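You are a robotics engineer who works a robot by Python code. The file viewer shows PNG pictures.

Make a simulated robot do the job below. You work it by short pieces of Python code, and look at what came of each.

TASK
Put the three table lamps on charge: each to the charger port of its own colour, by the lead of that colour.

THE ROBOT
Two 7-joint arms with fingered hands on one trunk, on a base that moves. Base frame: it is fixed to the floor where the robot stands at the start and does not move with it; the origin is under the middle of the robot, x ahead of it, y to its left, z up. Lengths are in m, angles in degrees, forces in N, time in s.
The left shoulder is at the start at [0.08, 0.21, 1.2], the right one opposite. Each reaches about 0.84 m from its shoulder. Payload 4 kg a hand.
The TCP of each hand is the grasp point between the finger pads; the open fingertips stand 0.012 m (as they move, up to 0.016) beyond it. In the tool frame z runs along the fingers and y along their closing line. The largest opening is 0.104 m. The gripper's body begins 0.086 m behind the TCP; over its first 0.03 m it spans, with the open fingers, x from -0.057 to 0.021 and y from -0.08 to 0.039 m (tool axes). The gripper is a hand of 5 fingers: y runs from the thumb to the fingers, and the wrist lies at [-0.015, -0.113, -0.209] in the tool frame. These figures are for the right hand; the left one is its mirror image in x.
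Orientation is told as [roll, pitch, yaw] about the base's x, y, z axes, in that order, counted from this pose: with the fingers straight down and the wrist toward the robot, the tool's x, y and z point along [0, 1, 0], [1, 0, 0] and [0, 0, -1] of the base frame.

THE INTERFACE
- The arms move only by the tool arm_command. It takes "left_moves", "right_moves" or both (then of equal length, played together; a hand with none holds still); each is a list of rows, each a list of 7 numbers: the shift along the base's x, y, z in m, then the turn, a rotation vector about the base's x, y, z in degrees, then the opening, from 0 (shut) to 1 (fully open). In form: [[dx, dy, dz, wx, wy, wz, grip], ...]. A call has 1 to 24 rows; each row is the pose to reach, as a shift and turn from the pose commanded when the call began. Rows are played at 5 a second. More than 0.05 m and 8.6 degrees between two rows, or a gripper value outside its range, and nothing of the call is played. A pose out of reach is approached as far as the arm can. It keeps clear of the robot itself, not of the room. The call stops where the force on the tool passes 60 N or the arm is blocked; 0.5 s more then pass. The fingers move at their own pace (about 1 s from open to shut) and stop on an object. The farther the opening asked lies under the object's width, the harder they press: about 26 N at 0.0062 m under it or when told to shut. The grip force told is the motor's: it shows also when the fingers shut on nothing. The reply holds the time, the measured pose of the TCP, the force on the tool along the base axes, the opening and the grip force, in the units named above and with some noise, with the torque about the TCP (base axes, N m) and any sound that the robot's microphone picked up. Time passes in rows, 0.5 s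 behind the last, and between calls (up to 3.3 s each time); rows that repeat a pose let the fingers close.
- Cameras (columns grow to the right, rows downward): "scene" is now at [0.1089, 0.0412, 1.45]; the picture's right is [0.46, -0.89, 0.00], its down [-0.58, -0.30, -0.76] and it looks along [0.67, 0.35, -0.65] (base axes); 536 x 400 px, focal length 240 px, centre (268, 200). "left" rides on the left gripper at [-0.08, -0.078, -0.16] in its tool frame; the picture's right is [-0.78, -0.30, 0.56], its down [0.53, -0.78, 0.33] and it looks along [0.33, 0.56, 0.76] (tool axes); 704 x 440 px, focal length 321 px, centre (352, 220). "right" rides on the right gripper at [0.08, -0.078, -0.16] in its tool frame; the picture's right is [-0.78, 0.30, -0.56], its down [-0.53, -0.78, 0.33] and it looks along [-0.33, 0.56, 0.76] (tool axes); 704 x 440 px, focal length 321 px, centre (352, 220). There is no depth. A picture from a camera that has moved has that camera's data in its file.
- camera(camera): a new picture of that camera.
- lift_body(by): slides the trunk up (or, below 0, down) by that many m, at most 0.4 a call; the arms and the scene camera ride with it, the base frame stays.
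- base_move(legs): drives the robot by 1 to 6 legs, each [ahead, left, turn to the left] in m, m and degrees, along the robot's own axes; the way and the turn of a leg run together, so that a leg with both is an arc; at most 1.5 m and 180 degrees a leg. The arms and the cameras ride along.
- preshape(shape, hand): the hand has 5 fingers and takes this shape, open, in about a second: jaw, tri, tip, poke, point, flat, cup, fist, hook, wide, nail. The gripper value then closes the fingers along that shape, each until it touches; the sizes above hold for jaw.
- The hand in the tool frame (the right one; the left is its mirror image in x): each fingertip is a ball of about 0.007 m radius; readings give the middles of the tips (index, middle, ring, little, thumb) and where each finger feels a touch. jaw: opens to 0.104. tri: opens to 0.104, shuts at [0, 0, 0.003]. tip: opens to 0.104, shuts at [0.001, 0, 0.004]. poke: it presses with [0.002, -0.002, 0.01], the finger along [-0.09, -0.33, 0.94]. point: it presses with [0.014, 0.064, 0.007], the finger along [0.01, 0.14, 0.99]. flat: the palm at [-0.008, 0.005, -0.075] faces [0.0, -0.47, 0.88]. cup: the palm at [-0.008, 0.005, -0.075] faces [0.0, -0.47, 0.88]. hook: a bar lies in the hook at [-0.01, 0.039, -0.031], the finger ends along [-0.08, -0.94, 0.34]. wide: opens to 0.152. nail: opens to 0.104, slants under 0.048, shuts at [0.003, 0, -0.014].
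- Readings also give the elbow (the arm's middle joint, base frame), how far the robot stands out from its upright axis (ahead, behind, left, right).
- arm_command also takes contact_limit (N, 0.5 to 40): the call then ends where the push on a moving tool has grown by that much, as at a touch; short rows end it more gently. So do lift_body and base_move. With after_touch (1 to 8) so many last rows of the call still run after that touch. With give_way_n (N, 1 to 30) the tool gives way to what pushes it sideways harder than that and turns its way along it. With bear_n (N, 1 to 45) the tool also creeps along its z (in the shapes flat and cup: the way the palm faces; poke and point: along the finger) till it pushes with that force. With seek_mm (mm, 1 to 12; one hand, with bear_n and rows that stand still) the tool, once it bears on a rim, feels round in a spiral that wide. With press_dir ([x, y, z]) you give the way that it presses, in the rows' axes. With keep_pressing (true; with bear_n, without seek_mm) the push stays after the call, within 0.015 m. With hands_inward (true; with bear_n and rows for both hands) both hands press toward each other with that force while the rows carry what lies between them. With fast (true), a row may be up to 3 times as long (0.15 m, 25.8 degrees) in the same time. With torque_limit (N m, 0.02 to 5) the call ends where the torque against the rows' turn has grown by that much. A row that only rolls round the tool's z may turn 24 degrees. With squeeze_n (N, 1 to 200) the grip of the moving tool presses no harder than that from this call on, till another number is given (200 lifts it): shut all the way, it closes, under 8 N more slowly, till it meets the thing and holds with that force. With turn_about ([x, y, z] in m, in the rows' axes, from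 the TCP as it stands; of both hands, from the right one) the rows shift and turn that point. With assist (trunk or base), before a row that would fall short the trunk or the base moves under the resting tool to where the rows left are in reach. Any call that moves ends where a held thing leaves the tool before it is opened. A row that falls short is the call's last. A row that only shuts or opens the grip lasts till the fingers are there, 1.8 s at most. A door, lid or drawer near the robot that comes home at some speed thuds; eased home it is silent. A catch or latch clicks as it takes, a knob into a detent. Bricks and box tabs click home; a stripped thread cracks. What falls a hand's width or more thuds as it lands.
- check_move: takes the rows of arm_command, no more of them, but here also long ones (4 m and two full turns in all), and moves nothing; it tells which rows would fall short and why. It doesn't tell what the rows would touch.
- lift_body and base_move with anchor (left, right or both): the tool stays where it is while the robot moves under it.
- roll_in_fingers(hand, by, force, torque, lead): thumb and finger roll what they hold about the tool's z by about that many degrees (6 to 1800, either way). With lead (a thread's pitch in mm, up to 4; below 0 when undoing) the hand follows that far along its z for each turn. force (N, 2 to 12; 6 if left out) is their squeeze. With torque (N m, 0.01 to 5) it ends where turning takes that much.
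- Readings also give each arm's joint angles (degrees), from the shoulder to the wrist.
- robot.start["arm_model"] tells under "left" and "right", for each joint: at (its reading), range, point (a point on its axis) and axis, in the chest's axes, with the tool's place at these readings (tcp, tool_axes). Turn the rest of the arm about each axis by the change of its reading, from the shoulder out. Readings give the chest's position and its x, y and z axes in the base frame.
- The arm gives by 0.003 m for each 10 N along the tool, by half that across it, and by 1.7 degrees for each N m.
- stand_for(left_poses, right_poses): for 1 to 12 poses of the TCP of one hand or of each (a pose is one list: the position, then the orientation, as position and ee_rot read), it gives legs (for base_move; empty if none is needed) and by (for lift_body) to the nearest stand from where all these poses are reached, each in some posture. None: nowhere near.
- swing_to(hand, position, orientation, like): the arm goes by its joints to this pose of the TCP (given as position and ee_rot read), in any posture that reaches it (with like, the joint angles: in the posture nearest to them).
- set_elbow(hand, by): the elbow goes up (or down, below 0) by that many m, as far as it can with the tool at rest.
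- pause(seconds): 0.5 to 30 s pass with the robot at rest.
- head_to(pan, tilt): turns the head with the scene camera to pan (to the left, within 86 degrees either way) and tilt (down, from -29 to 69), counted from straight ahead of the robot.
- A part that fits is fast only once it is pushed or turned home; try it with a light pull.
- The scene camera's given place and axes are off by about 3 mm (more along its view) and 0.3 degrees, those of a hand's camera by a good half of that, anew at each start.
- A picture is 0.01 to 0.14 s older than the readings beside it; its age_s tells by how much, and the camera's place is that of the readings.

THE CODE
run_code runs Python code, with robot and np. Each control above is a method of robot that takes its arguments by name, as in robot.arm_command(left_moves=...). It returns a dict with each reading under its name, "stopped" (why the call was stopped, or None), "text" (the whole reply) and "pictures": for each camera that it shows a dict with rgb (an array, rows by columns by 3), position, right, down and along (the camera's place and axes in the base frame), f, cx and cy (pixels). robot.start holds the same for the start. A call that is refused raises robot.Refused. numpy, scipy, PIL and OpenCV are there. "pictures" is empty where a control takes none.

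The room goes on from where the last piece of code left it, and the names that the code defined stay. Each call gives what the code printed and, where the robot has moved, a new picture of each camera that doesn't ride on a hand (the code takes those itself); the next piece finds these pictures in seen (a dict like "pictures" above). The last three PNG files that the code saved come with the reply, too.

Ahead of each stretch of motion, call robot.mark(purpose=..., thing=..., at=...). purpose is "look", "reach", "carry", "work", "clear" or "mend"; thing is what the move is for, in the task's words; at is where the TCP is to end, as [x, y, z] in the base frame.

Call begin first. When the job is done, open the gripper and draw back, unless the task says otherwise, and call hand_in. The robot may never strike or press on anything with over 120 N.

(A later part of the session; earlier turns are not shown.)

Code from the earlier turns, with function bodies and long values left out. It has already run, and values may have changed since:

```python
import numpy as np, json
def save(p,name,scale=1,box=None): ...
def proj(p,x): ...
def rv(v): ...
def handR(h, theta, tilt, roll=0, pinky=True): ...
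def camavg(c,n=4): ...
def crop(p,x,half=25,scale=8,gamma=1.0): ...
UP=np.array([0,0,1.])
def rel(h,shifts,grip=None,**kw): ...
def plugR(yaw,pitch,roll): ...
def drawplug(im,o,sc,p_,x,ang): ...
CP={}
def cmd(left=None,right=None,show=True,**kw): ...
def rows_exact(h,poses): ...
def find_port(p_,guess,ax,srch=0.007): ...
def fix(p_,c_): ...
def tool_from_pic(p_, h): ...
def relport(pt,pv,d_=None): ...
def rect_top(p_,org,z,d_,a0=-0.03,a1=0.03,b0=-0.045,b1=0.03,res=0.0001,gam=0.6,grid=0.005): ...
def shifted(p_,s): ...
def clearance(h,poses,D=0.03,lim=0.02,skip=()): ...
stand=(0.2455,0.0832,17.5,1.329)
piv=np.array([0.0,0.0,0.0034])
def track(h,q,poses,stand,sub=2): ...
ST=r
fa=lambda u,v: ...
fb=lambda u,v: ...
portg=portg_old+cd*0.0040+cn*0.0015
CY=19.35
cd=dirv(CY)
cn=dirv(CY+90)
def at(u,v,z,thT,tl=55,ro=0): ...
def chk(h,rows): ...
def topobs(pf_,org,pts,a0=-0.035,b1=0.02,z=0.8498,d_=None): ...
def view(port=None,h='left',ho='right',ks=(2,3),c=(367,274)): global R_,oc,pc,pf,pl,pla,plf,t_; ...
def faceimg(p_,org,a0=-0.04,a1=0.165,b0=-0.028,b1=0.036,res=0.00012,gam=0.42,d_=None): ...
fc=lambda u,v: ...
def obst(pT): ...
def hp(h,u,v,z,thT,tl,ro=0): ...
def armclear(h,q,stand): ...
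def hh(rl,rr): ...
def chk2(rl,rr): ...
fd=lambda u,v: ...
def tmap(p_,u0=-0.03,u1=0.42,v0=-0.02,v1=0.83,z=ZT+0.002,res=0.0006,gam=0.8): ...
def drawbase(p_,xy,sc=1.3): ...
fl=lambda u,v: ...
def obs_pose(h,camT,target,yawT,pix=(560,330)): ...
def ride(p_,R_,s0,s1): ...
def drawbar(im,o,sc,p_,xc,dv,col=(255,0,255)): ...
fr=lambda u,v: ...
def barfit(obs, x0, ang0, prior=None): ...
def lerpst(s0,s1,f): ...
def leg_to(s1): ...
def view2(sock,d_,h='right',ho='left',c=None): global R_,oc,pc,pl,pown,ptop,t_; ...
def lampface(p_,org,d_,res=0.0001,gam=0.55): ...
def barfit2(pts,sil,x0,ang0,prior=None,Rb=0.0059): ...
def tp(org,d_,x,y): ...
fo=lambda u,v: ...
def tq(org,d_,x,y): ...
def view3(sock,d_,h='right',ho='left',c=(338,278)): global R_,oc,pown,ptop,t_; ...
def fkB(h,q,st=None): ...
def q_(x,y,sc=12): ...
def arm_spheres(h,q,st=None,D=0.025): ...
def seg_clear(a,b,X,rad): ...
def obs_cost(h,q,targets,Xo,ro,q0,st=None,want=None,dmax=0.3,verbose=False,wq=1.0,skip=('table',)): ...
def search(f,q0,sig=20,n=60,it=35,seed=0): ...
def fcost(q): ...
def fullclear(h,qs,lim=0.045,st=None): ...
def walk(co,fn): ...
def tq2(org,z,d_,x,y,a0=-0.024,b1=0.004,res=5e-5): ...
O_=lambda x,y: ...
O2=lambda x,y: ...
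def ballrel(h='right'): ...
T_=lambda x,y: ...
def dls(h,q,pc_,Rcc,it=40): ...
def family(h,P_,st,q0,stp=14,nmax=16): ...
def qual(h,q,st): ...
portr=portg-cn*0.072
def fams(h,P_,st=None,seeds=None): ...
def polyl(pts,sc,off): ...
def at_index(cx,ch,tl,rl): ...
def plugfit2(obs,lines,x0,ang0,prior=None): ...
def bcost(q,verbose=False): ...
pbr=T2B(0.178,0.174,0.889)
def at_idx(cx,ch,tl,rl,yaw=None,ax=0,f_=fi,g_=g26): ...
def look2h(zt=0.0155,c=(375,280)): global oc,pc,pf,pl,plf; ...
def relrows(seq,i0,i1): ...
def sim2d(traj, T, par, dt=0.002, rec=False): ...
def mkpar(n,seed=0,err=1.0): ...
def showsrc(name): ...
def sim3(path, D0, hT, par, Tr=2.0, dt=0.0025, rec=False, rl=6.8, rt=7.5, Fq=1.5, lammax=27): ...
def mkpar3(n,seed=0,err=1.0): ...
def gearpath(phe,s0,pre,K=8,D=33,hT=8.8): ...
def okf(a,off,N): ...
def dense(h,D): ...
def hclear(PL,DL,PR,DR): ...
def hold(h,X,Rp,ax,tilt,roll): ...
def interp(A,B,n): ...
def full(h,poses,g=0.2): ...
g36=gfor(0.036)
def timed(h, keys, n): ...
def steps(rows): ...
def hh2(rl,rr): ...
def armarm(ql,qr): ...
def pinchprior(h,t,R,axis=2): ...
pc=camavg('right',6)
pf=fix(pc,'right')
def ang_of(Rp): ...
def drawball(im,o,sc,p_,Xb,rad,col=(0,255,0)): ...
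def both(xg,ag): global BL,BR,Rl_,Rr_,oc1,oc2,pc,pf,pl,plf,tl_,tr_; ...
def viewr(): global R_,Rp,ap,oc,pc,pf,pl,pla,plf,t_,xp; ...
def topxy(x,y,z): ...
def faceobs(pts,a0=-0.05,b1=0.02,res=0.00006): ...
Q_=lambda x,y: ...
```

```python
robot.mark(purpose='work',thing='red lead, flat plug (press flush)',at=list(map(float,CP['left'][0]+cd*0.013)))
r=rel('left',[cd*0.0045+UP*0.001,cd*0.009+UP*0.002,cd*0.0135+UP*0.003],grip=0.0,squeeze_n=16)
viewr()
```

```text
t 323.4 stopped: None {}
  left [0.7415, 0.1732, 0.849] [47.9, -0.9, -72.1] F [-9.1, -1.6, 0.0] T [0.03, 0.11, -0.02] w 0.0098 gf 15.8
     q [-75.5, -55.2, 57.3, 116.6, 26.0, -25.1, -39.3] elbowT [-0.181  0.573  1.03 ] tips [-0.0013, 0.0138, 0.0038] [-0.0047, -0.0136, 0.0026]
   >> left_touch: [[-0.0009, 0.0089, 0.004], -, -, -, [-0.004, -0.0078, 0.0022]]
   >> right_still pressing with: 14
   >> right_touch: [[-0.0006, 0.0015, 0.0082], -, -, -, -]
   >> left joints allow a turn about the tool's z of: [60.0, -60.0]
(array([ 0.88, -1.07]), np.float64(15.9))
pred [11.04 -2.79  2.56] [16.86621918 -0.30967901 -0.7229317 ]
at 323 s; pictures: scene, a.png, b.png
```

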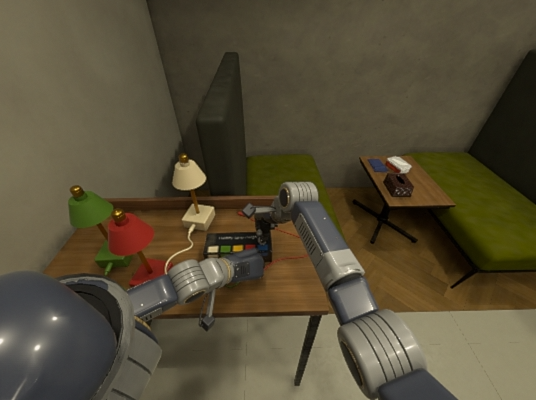

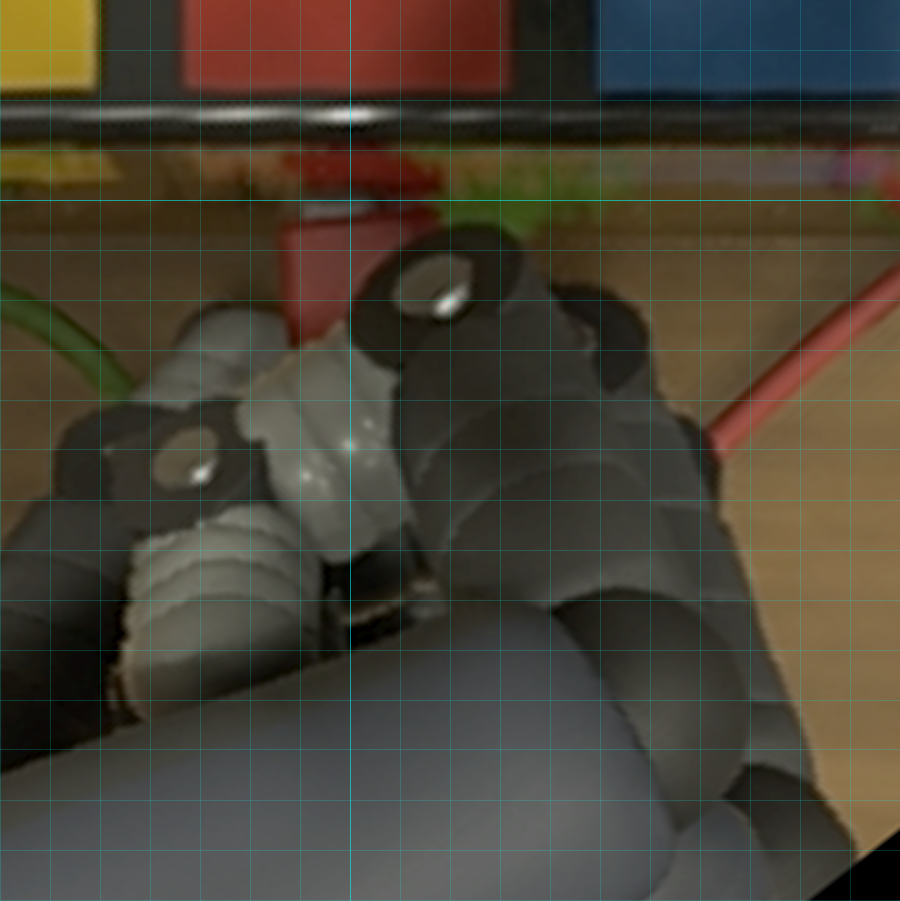

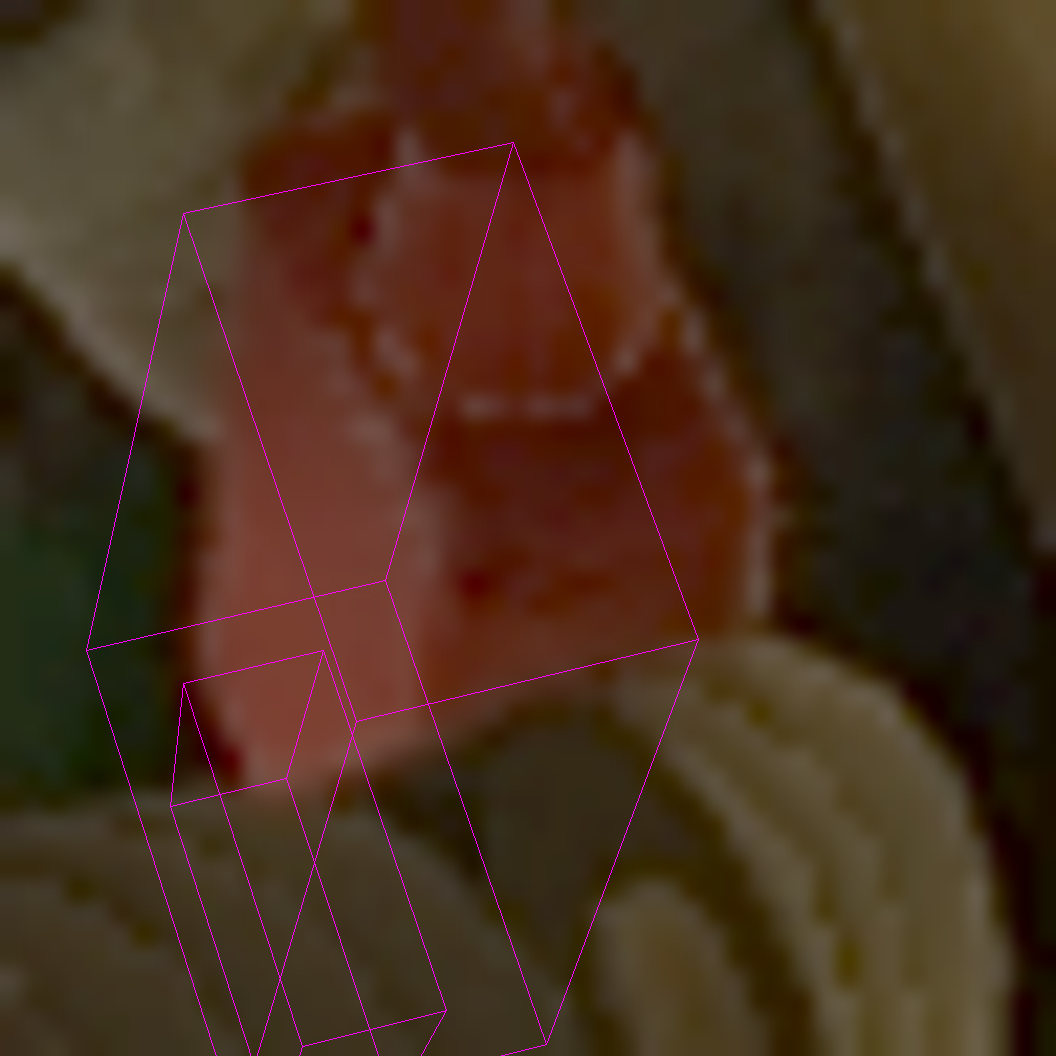

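```python
robot.mark(purpose='mend',thing='red lead, flat plug (push home again)',at=list(map(float,CP['left'][0]+cd*0.008)))
r=rel('left',[cd*0.003+cn*0.0008,cd*0.006+cn*0.0012+UP*0.0003,cd*0.009+cn*0.0012+UP*0.0006,cd*0.011+cn*0.0012+UP*0.0008],grip=0.0,contact_limit=12,squeeze_n=24)
viewr()
```

```text
t 324.9 stopped: stopped in row 4 (left hand): the force on the tool changed by as much as was asked; the commanded pose now lies on the row's line, as far along as the tool got {}
  left [0.7448, 0.1743, 0.8496] [47.7, -0.8, -72.5] F [-5.0, -1.8, 0.9] T [0.06, 0.02, -0.02] w 0.0092 gf 23.8
     q [-76.7, -56.5, 58.0, 115.9, 27.5, -24.2, -39.3] elbowT [-0.176  0.574  1.033] tips [-0.0013, 0.0138, 0.0038] [-0.007, -0.0114, 0.003]
   >> left_touch: [[-0.0006, 0.01, 0.0037], -, -, -, [-0.0057, -0.0064, 0.0031]]
   >> right_still pressing with: 14
   >> left joints allow a turn about the tool's z of: [60.0, -60.0]
   >> stopped in row 4 (left hand): the force on the tool changed by as much as was asked; the commanded pose now lies on the row's line, as far along as the tool got
(array([ 0.49, -1.95]), np.float64(15.1))
pred [14.19 -1.86  2.9 ] [16.40791389 -0.48848612 -0.78437142]
at 325 s; pictures: scene, a.png, b.png
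```

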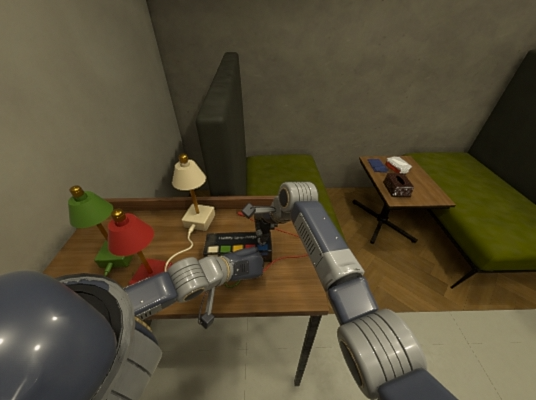

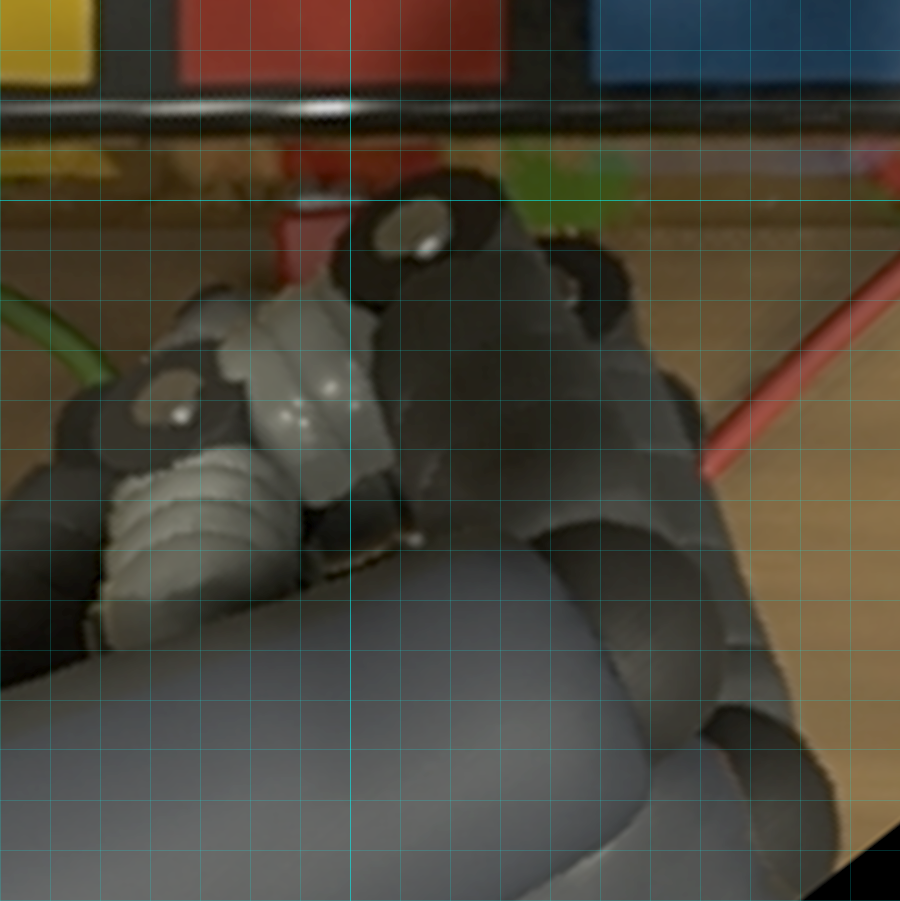

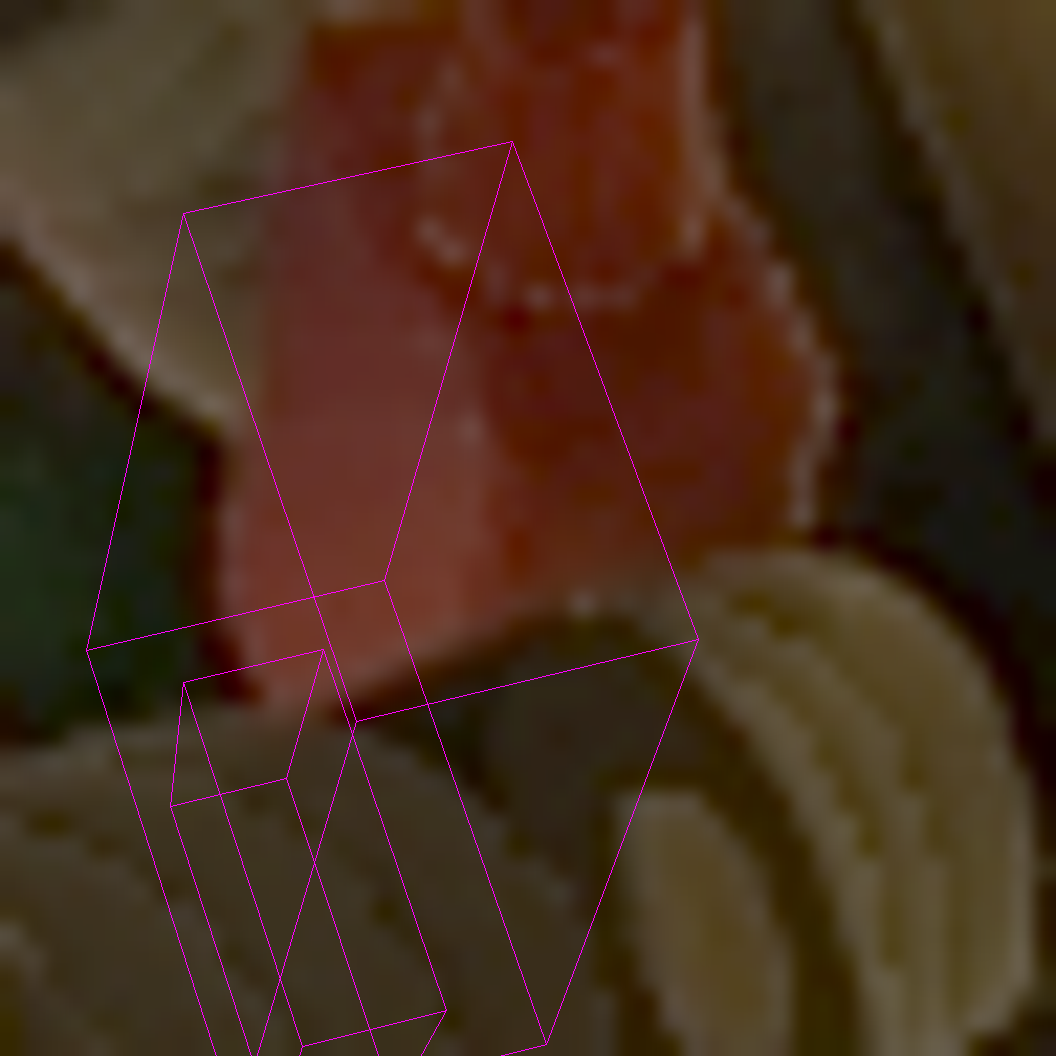

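```python
robot.mark(purpose='mend',thing='red lead, flat plug (let go to see how it sits)',at=list(map(float,CP['left'][0]-cd*0.014)))
r=rel('left',[-cd*0.0025-UP*0.001,-cd*0.0025-UP*0.001,-cd*0.008-UP*0.002,-cd*0.014-UP*0.0025],grip=[0.0,g36,g36,g36])
def seat(n=8):
    global pc,pf
    pc=camavg('right',n);pf=fix(pc,'right')
    rect_top(pf,portr,0.8498,cd,a0=-0.125,a1=0.025,b0=-0.04,b1=0.014,res=0.00008,gam=0.55,grid=0.01).save('a.png')
    rect_top(pf,portr,0.8498,cd,a0=-0.016,a1=0.018,b0=-0.022,b1=0.012,res=0.00004,gam=0.55,grid=0.002).save('b.png')
seat();pl=camavg('left',6);plf=fix(pl,'left');faceimg(plf,portr,a0=-0.09,a1=0.05,b0=-0.026,b1=0.03,res=0.00008,gam=0.5).save('c.png')
```

```text
t 326.8 stopped: None {}
  left [0.733, 0.172, 0.8478] [48.3, -1.0, -71.9] F [0.2, -0.6, -0.2] T [-0.04, -0.01, 0.0] w 0.0229 gf 0.1
     q [-72.7, -54.6, 55.0, 117.7, 24.1, -24.5, -39.7] elbowT [-0.195  0.574  1.026] tips [0.0006, 0.0184, 0.004] [0.0003, -0.0195, 0.0029]
   >> right_still pressing with: 14
   >> left joints allow a turn about the tool's z of: [70.0, -60.0]
at 327 s; pictures: scene, a.png, b.png, c.png
```

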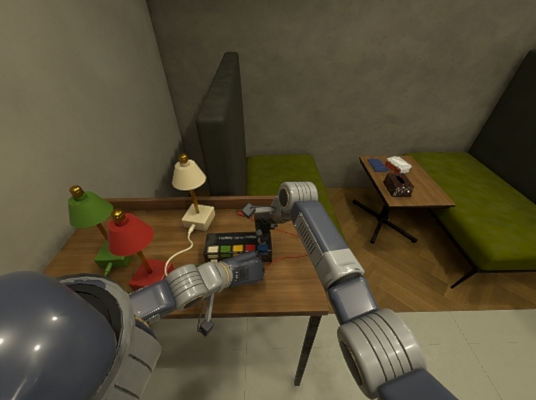

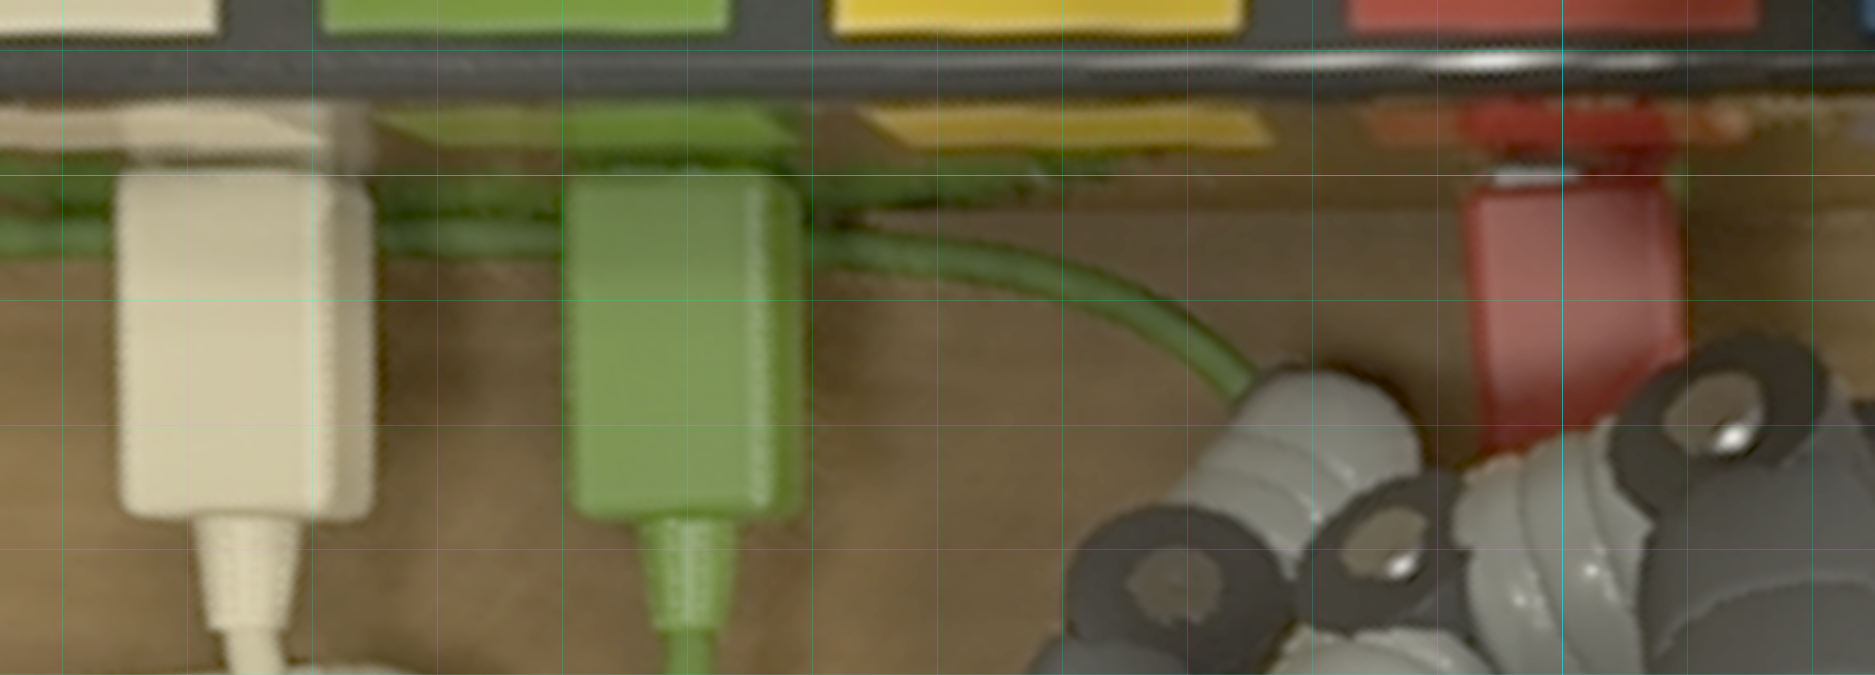

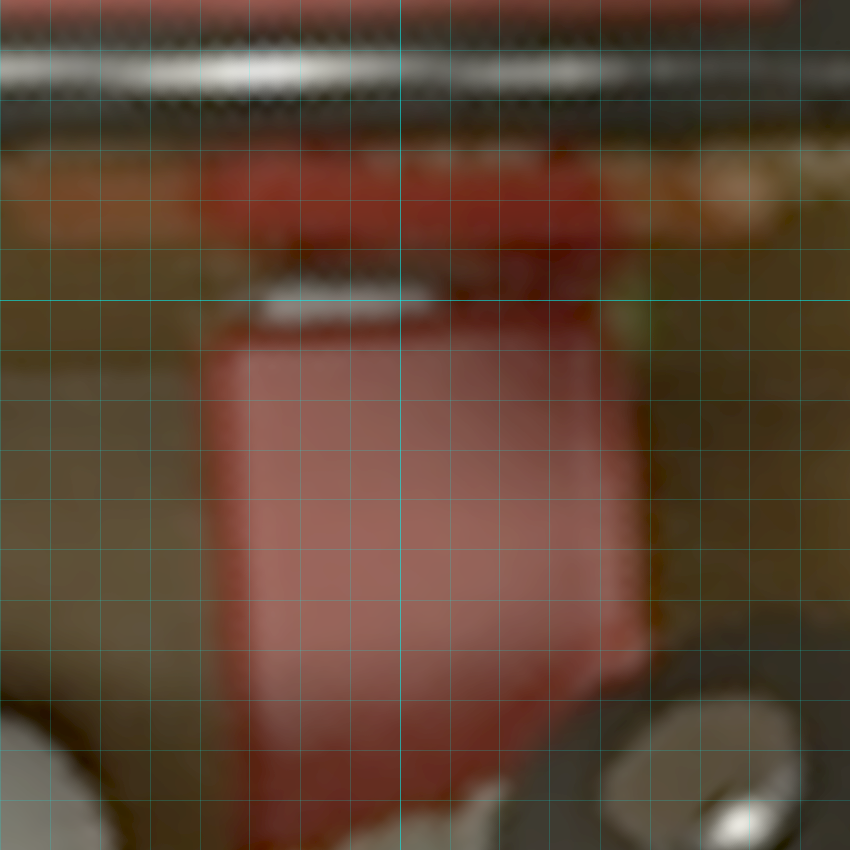

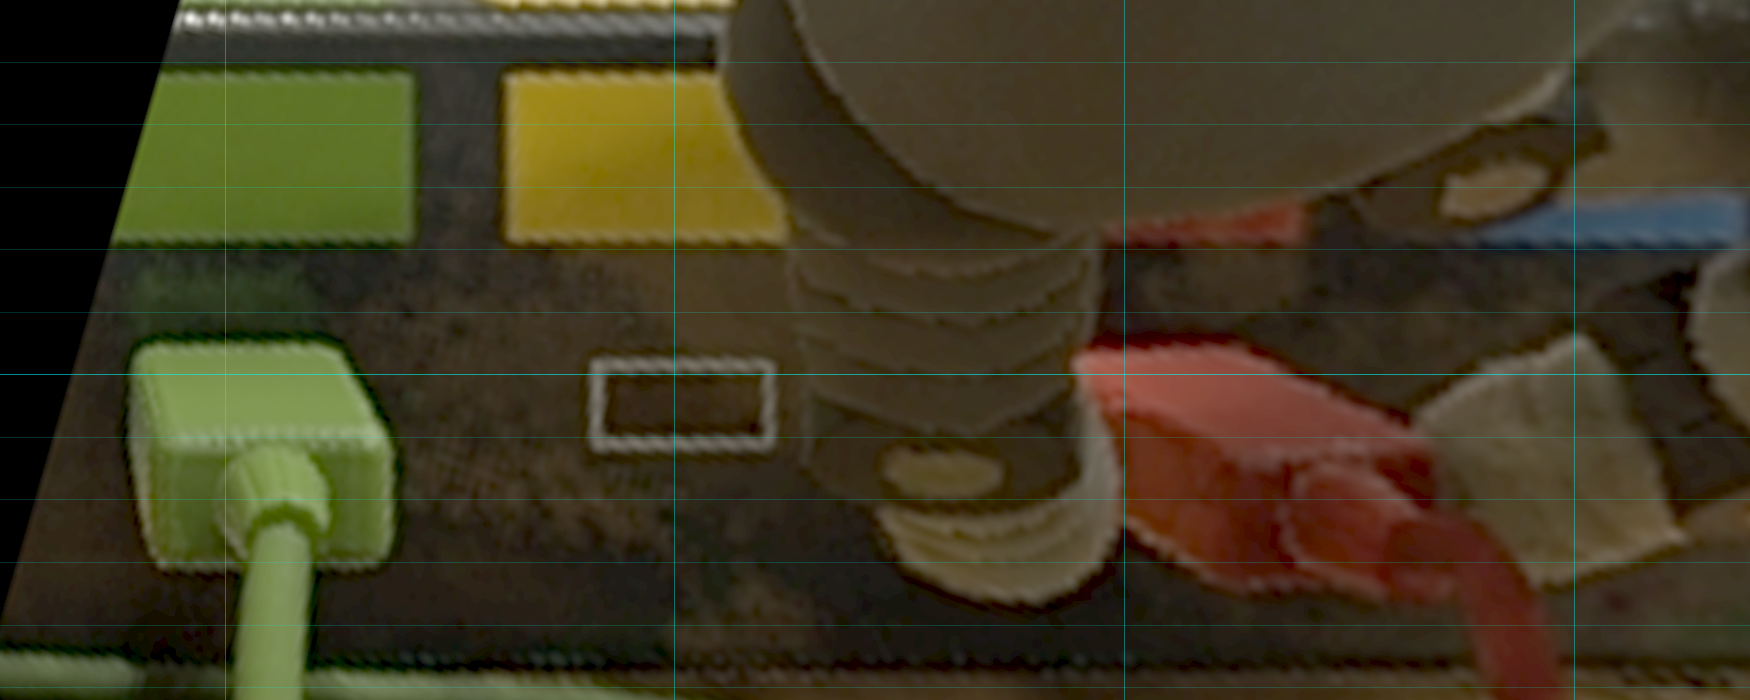

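```python
print([topxy(x,y,0.8774) for x,y in (((1350*0.08-125+35)*10,(20-14+31*0.08)*10),((1757*0.08-125+35)*10,(20-14+31*0.08)*10))])
ab=find_port(plf,portg-cn*0.036+cd*0.001,-cn,0.008)[1];print(ab)
t_,R_=tool_from_pic(pl,'left');dsh=UP*(-ab[1]/1e3)+cn*((ab[0]-1.0)/1e3);pla=shifted(plf,dsh);t_=t_+dsh
def tq_(x,y): return tuple(proj(pf,np.r_[portr[:2],0.8498]-cn*(-0.016+x*4e-5)+cd*(0.012-y*4e-5)))
def fq_(x,y): return tuple(proj(plf,portr-cn*(-0.09+x*8e-5)+UP*(0.03-y*8e-5)))
obs=[(pf,'ftl',tq_(208,335)),(pf,'ftr',tq_(612,312)),(pla,'ftr',fq_(1240,343)),(pla,'rtl',fq_(1242,458)),(pla,'rtr',fq_(1437,443)),(pla,'rbl',fq_(1235,590))]
lines=[(pf,('ftl','rtl'),tq_(245,840)),(pf,('ftr','rtr'),tq_(640,640))]
xp,ap,res=plugfit2(obs,lines,portr-cd*0.014,(CY+3,0,0));print(ap,res);Rp=plugR(*ap)
print(relport(xp,portr),relport(xp+Rp[:,0]*0.0135,portr),[(Rp.T@(t_+R_@np.array(ST['left_fingertips'][k])-xp)*1e3).round(1) for k in (0,4)])
im,oc=crop(pla,xp,28,18,0.5);drawplug(im,np.array(oc),18,pla,xp,ap).save('b.png')
```

```text
[array([ 5.33, 14.  , 32.38]), array([  5.32, -14.4 ,  32.38])]
[ 1.04 -2.33]
[23.68344709  1.89879021 -1.4777846 ] [ 0.2  0.9 -0.2 -0.2  0.   0.8 -0.1  1.2 -0.3 -1.   0.4  0.2  1.  -0.5]
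[-14.41  -1.72  -0.28] [-0.96 -0.7   0.16] [array([ -9.2, -15.3,   2.4]), array([-6.6, 22.5,  3.1])]
at 327 s; pictures: b.png
```

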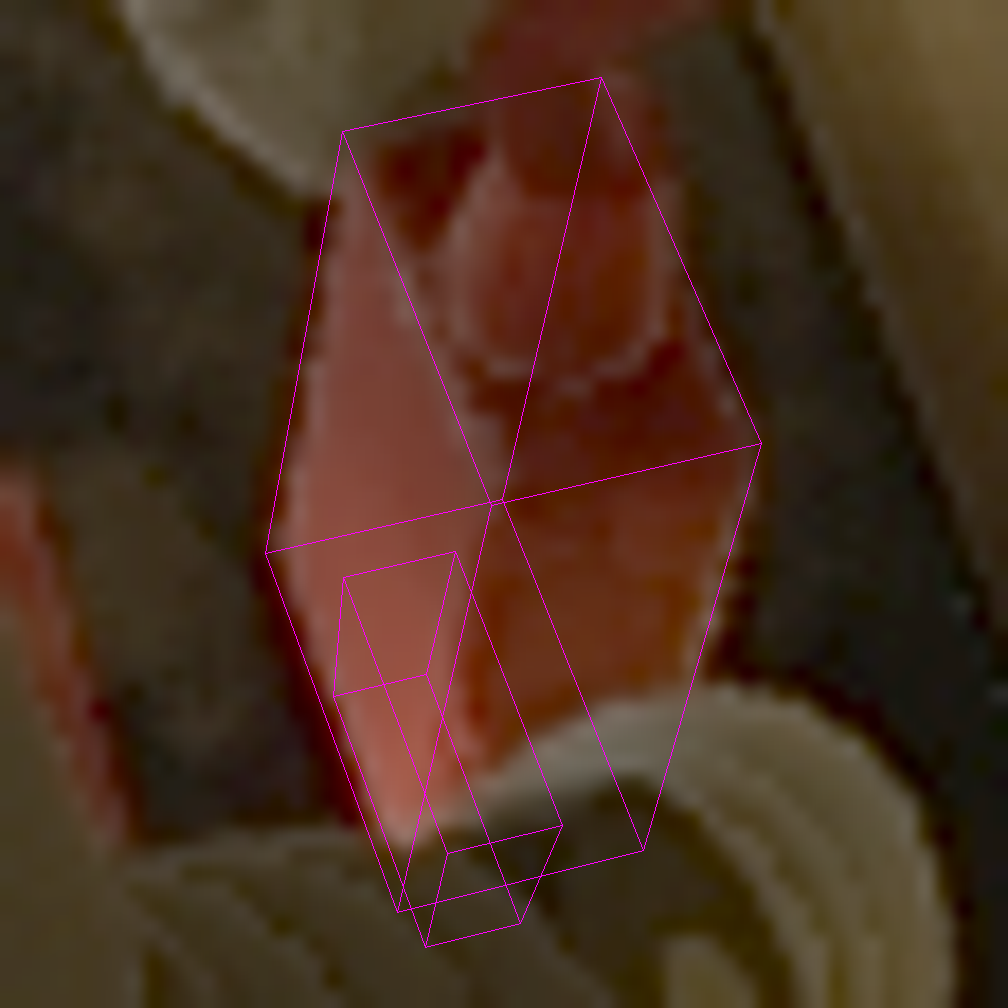

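```python
qL=np.array(ST['left_joint angles']);CP['left']=(t_.copy(),CP['left'][1])
Xg=portr+cd*(-0.0144-0.0035)-cn*0.0012+UP*(-0.0003)
for tl in (54,58,62):
    Rg=handR('left',CY-1,tl,1);Pg=(Xg-Rg@piv,Rg);Pe=(Pg[0]+cd*0.012+UP*0.002,rv([0,0,-4])@Rg)
    tr=track('left',qL,interp(CP['left'],Pg,4)+interp(Pg,Pe,3),stand);print(tl,tr[3],tr[-1],clearance('left',[Pg,Pe],0.036,0.03),fullclear('left',[t[0] for t in tr],0.05))
    print(chk('left',rows_exact('left',[Pg+(0,),Pe+(0,)])))
```

```text
54 (array([-70., -49.,  53., 116.,  16., -24., -42.]), array([-0.214,  0.558,  1.003]), 0.0) (array([-76., -56.,  56., 114.,  22., -19., -42.]), array([-0.182,  0.574,  1.031]), 0.0) {'charger': (-0.006, 'ttip', 1), 'table': (0.021, 'iDIP', 0)} {'charger': (-0.007, 5, 6), 'table': (0.013, 5, 3)}
every row is in reach
58 (array([-65., -46.,  49., 116.,  10., -20., -44.]), array([-0.234,  0.55 ,  0.993]), 0.0) (array([-72., -53.,  53., 113.,  17., -16., -44.]), array([-0.201,  0.568,  1.018]), 0.0) {'charger': (-0.006, 'ttip', 1), 'table': (0.02, 'iDIP', 0)} {'charger': (-0.005, 5, 6), 'table': (0.012, 0, 2)}
every row is in reach
62 (array([-59., -44.,  45., 115.,   5., -16., -46.]), array([-0.253,  0.54 ,  0.984]), 0.0) (array([-68., -50.,  50., 112.,  11., -12., -45.]), array([-0.22 ,  0.561,  1.006]), 0.0) {'charger': (-0.006, 'ttip', 1), 'table': (0.019, 'iDIP', 0)} {'charger': (-0.004, 5, 6), 'table': (0.013, 5, 6)}
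every row is in reach
at 327 s; pictures: scene
```

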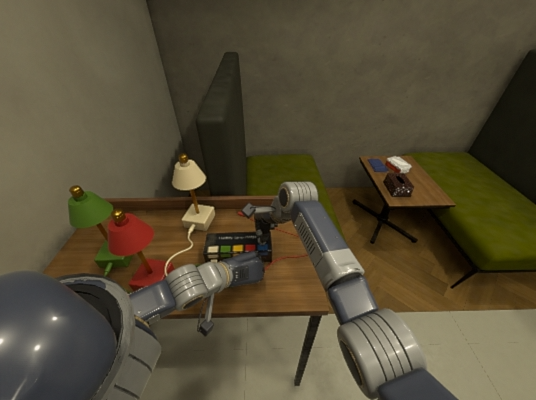

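```python
robot.mark(purpose='work',thing='charger (hold it down)',at=list(map(float,pbr)))
r=cmd(right=[[0]*7]*3,bear_n=20,keep_pressing=True)
Rg=handR('left',CY-0.5,60,1);Pg=(Xg-Rg@piv,Rg)
rl=timed('left',[(4,Pg[0],Pg[1],g36)],4);rl+=[rl[-1][:6]+[0.0]];print(np.round(rl[-1],4))
robot.mark(purpose='mend',thing='red lead, flat plug (grip again to seat it)',at=list(map(float,Pg[0])))
r=cmd(left=rl,squeeze_n=14)
def seat2():
    global pl,plf,t_,R_,pla
    seat();pl=camavg('left',6);plf=fix(pl,'left');faceimg(plf,portr,a0=-0.09,a1=0.05,b0=-0.026,b1=0.03,res=0.00008,gam=0.5).save('c.png')
    ab=find_port(plf,portg-cn*0.036+cd*0.001,-cn,0.008)[1];t_,R_=tool_from_pic(pl,'left');dsh=UP*(-ab[1]/1e3)+cn*((ab[0]-1.0)/1e3);pla=shifted(plf,dsh);t_=t_+dsh
    print(ab,[relport(t_+R_@np.array(ST['left_fingertips'][k]),portr) for k in (0,4)])
seat2()
```

```text
t 327.6 stopped: None {}
  right [0.7983, 0.1608, 0.8874] [10.9, 6.8, 40.9] F [1.6, -2.5, 19.7] T [-0.08, 0.04, 0.0] w 0.0003 gf 6.9
     q [-40.2, 65.9, -9.5, 30.8, 21.7, -67.2, -4.4] elbowT [-0.163  0.004  1.051] tips [0.0025, 0.0024, 0.0023] [0.0003, -0.0079, 0.0039]
   >> left_mean force: [0.17, -0.29, -0.22]
   >> right_mean force: [2.76, -2.46, 17.44]
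   >> right_still pressing with: 20
   >> right joints allow a turn about the tool's z of: [50.0, -20.0]
[  0.0051  -0.0004  -0.0027   5.5405 -11.1277   1.3232   0.    ]
t 330.0 stopped: None {}
  left [0.7383, 0.1727, 0.8452] [60.3, 0.8, -70.4] F [1.8, 0.0, -0.6] T [0.02, -0.03, 0.01] w 0.0144 gf 14.3
     q [-58.2, -43.3, 44.8, 115.8, 4.7, -18.5, -45.2] elbowT [-0.254  0.536  0.982] tips [-0.0012, 0.0141, 0.0041] [0.0003, -0.013, 0.0022]
   >> left_touch: [[-0.0011, 0.0079, 0.0039], -, -, -, [-0.0001, -0.0078, 0.0032]]
   >> right_still pressing with: 20
   >> right_touch: [-, -, -, -, [-0.0027, -0.0061, 0.0065]]
   >> left joints allow a turn about the tool's z of: [80.0, -80.0]
[ 0.98 -1.49] [array([-17.91, -14.85,  -2.58]), array([-18.93,  12.22,   0.03])]
at 330 s; pictures: scene, a.png, b.png, c.png
```

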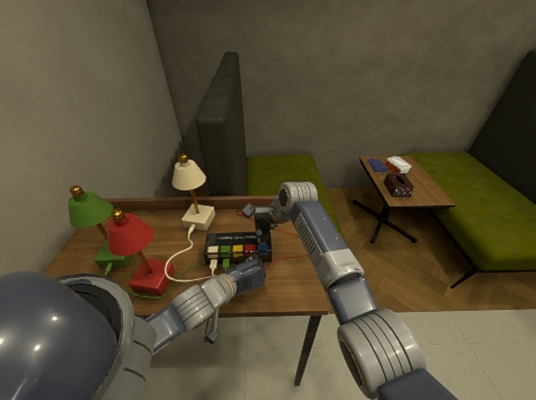

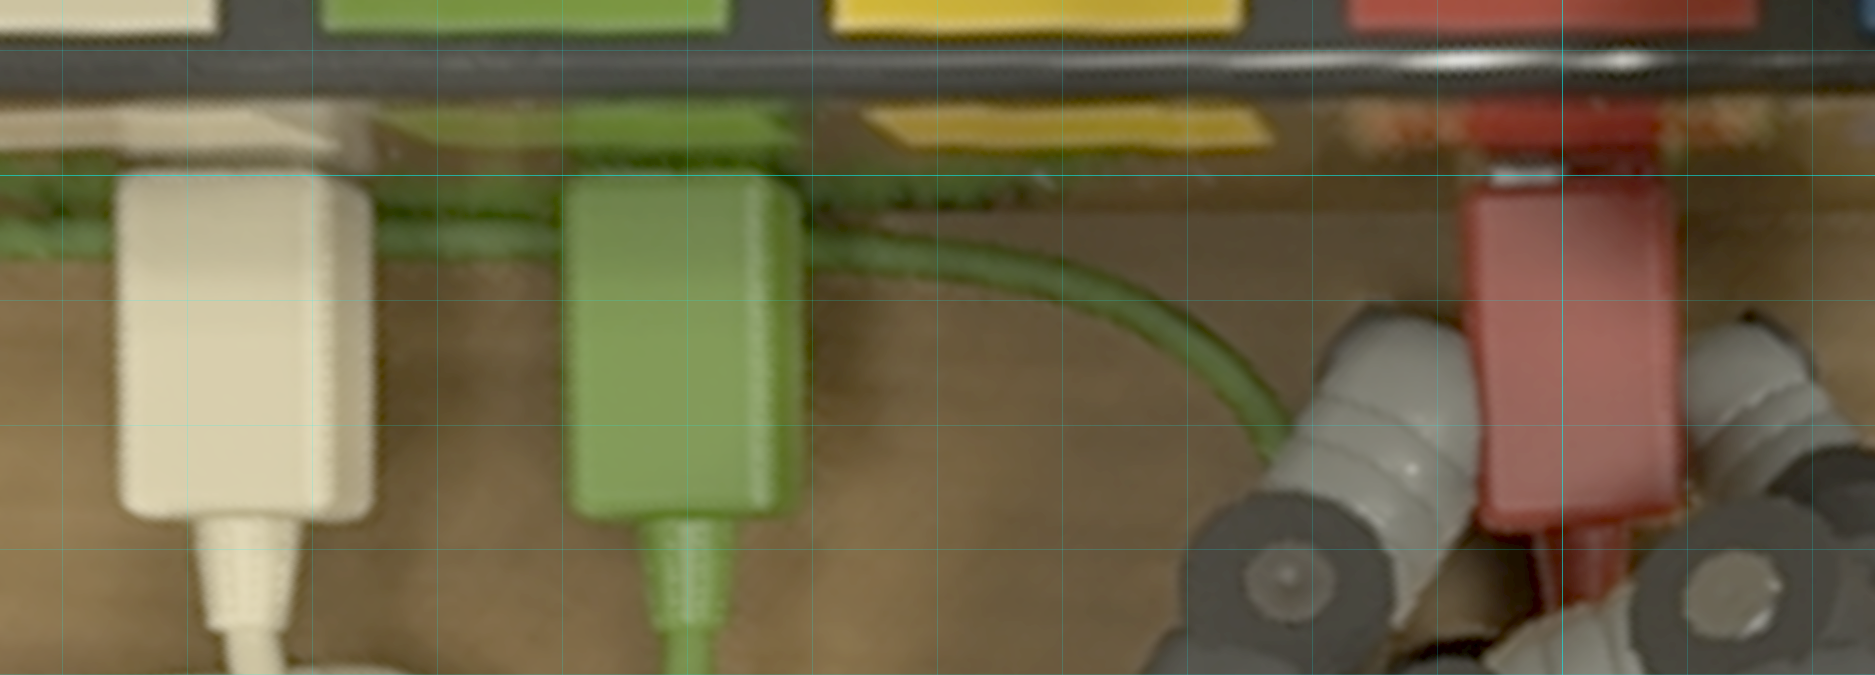

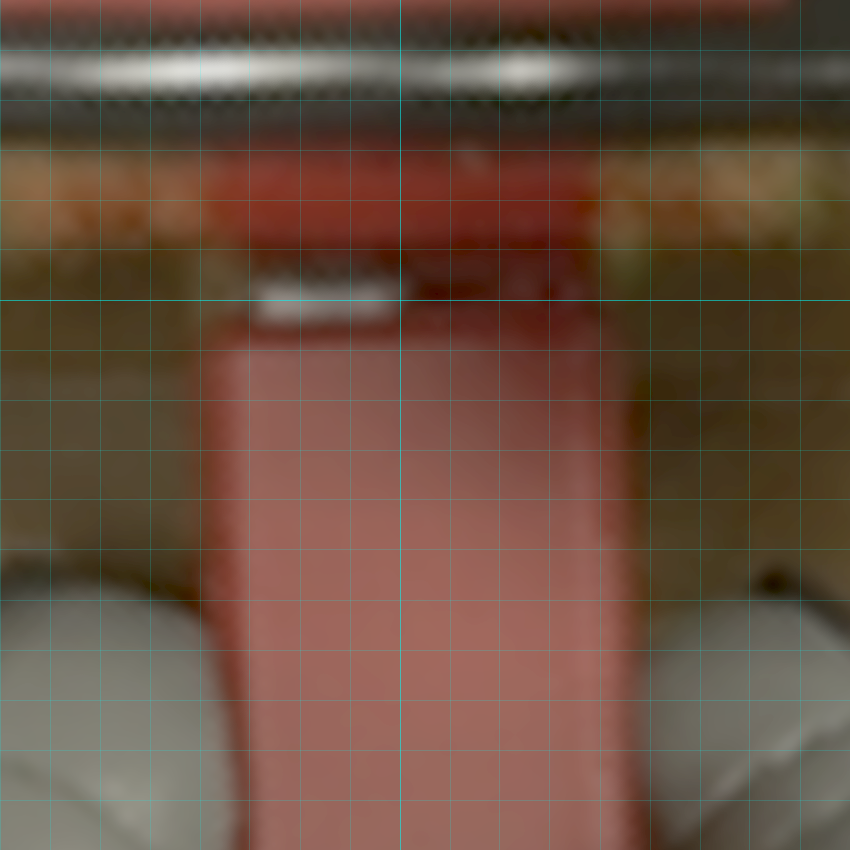

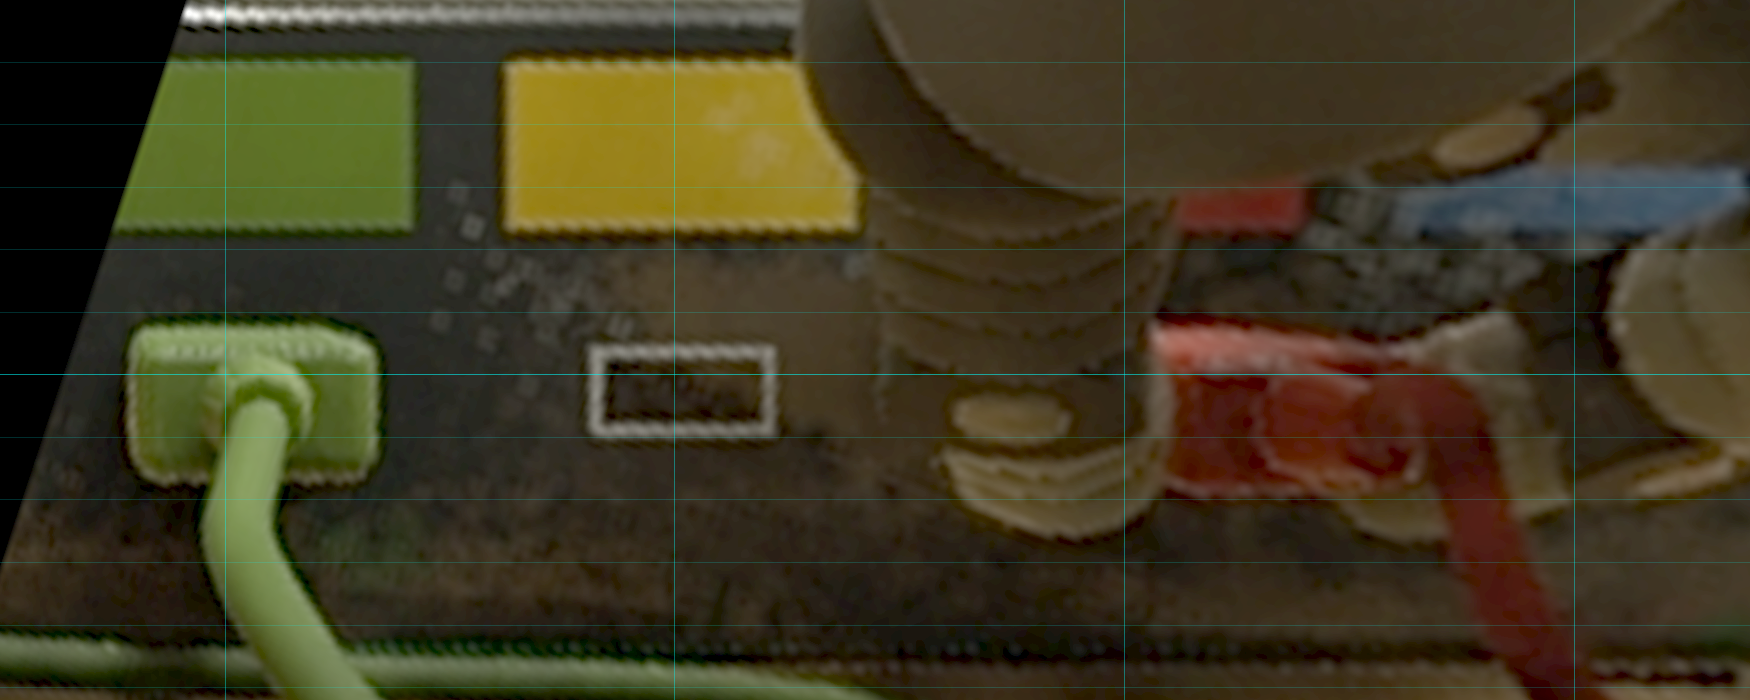

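```python
robot.mark(purpose='work',thing='red lead, flat plug (press home)',at=list(map(float,CP['left'][0]+cd*0.008)))
rl=[list(cd*0.017*f+cn*0.0014*min(1,2*f)+UP*0.0024*f)+[0,0,-2.5*f,0.0] for f in (0.2,0.4,0.6,0.8,1.0)]
r=cmd(left=rl,contact_limit=23,squeeze_n=26)
seat2()
```

```text
t 331.9 stopped: stopped in row 5 (left hand): the force on the tool changed by as much as was asked; the commanded pose now lies on the row's line, as far along as the tool got {}
  left [0.7429, 0.1744, 0.846] [60.1, 1.0, -72.9] F [-7.6, -0.3, 0.2] T [0.0, 0.04, -0.04] w 0.0124 gf 26.3
     q [-63.6, -47.0, 48.3, 114.9, 8.6, -17.0, -44.7] elbowT [-0.232  0.552  0.996] tips [-0.0011, 0.0133, 0.0036] [-0.0016, -0.0132, 0.0022]
   >> left_touch: [[-0.0008, 0.009, 0.0023], -, -, -, [-0.002, -0.0071, 0.0031]]
   >> right_still pressing with: 20
   >> right_touch: [[0.0002, 0.0005, 0.0073], -, -, -, -]
   >> left joints allow a turn about the tool's z of: [80.0, -260.0]
   >> stopped in row 5 (left hand): the force on the tool changed by as much as was asked; the commanded pose now lies on the row's line, as far along as the tool got
[ 2.37 -0.83] [array([-13.31, -13.72,  -0.75]), array([-13.76,  12.8 ,  -0.  ])]
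at 332 s; pictures: scene, a.png, b.png, c.png
```

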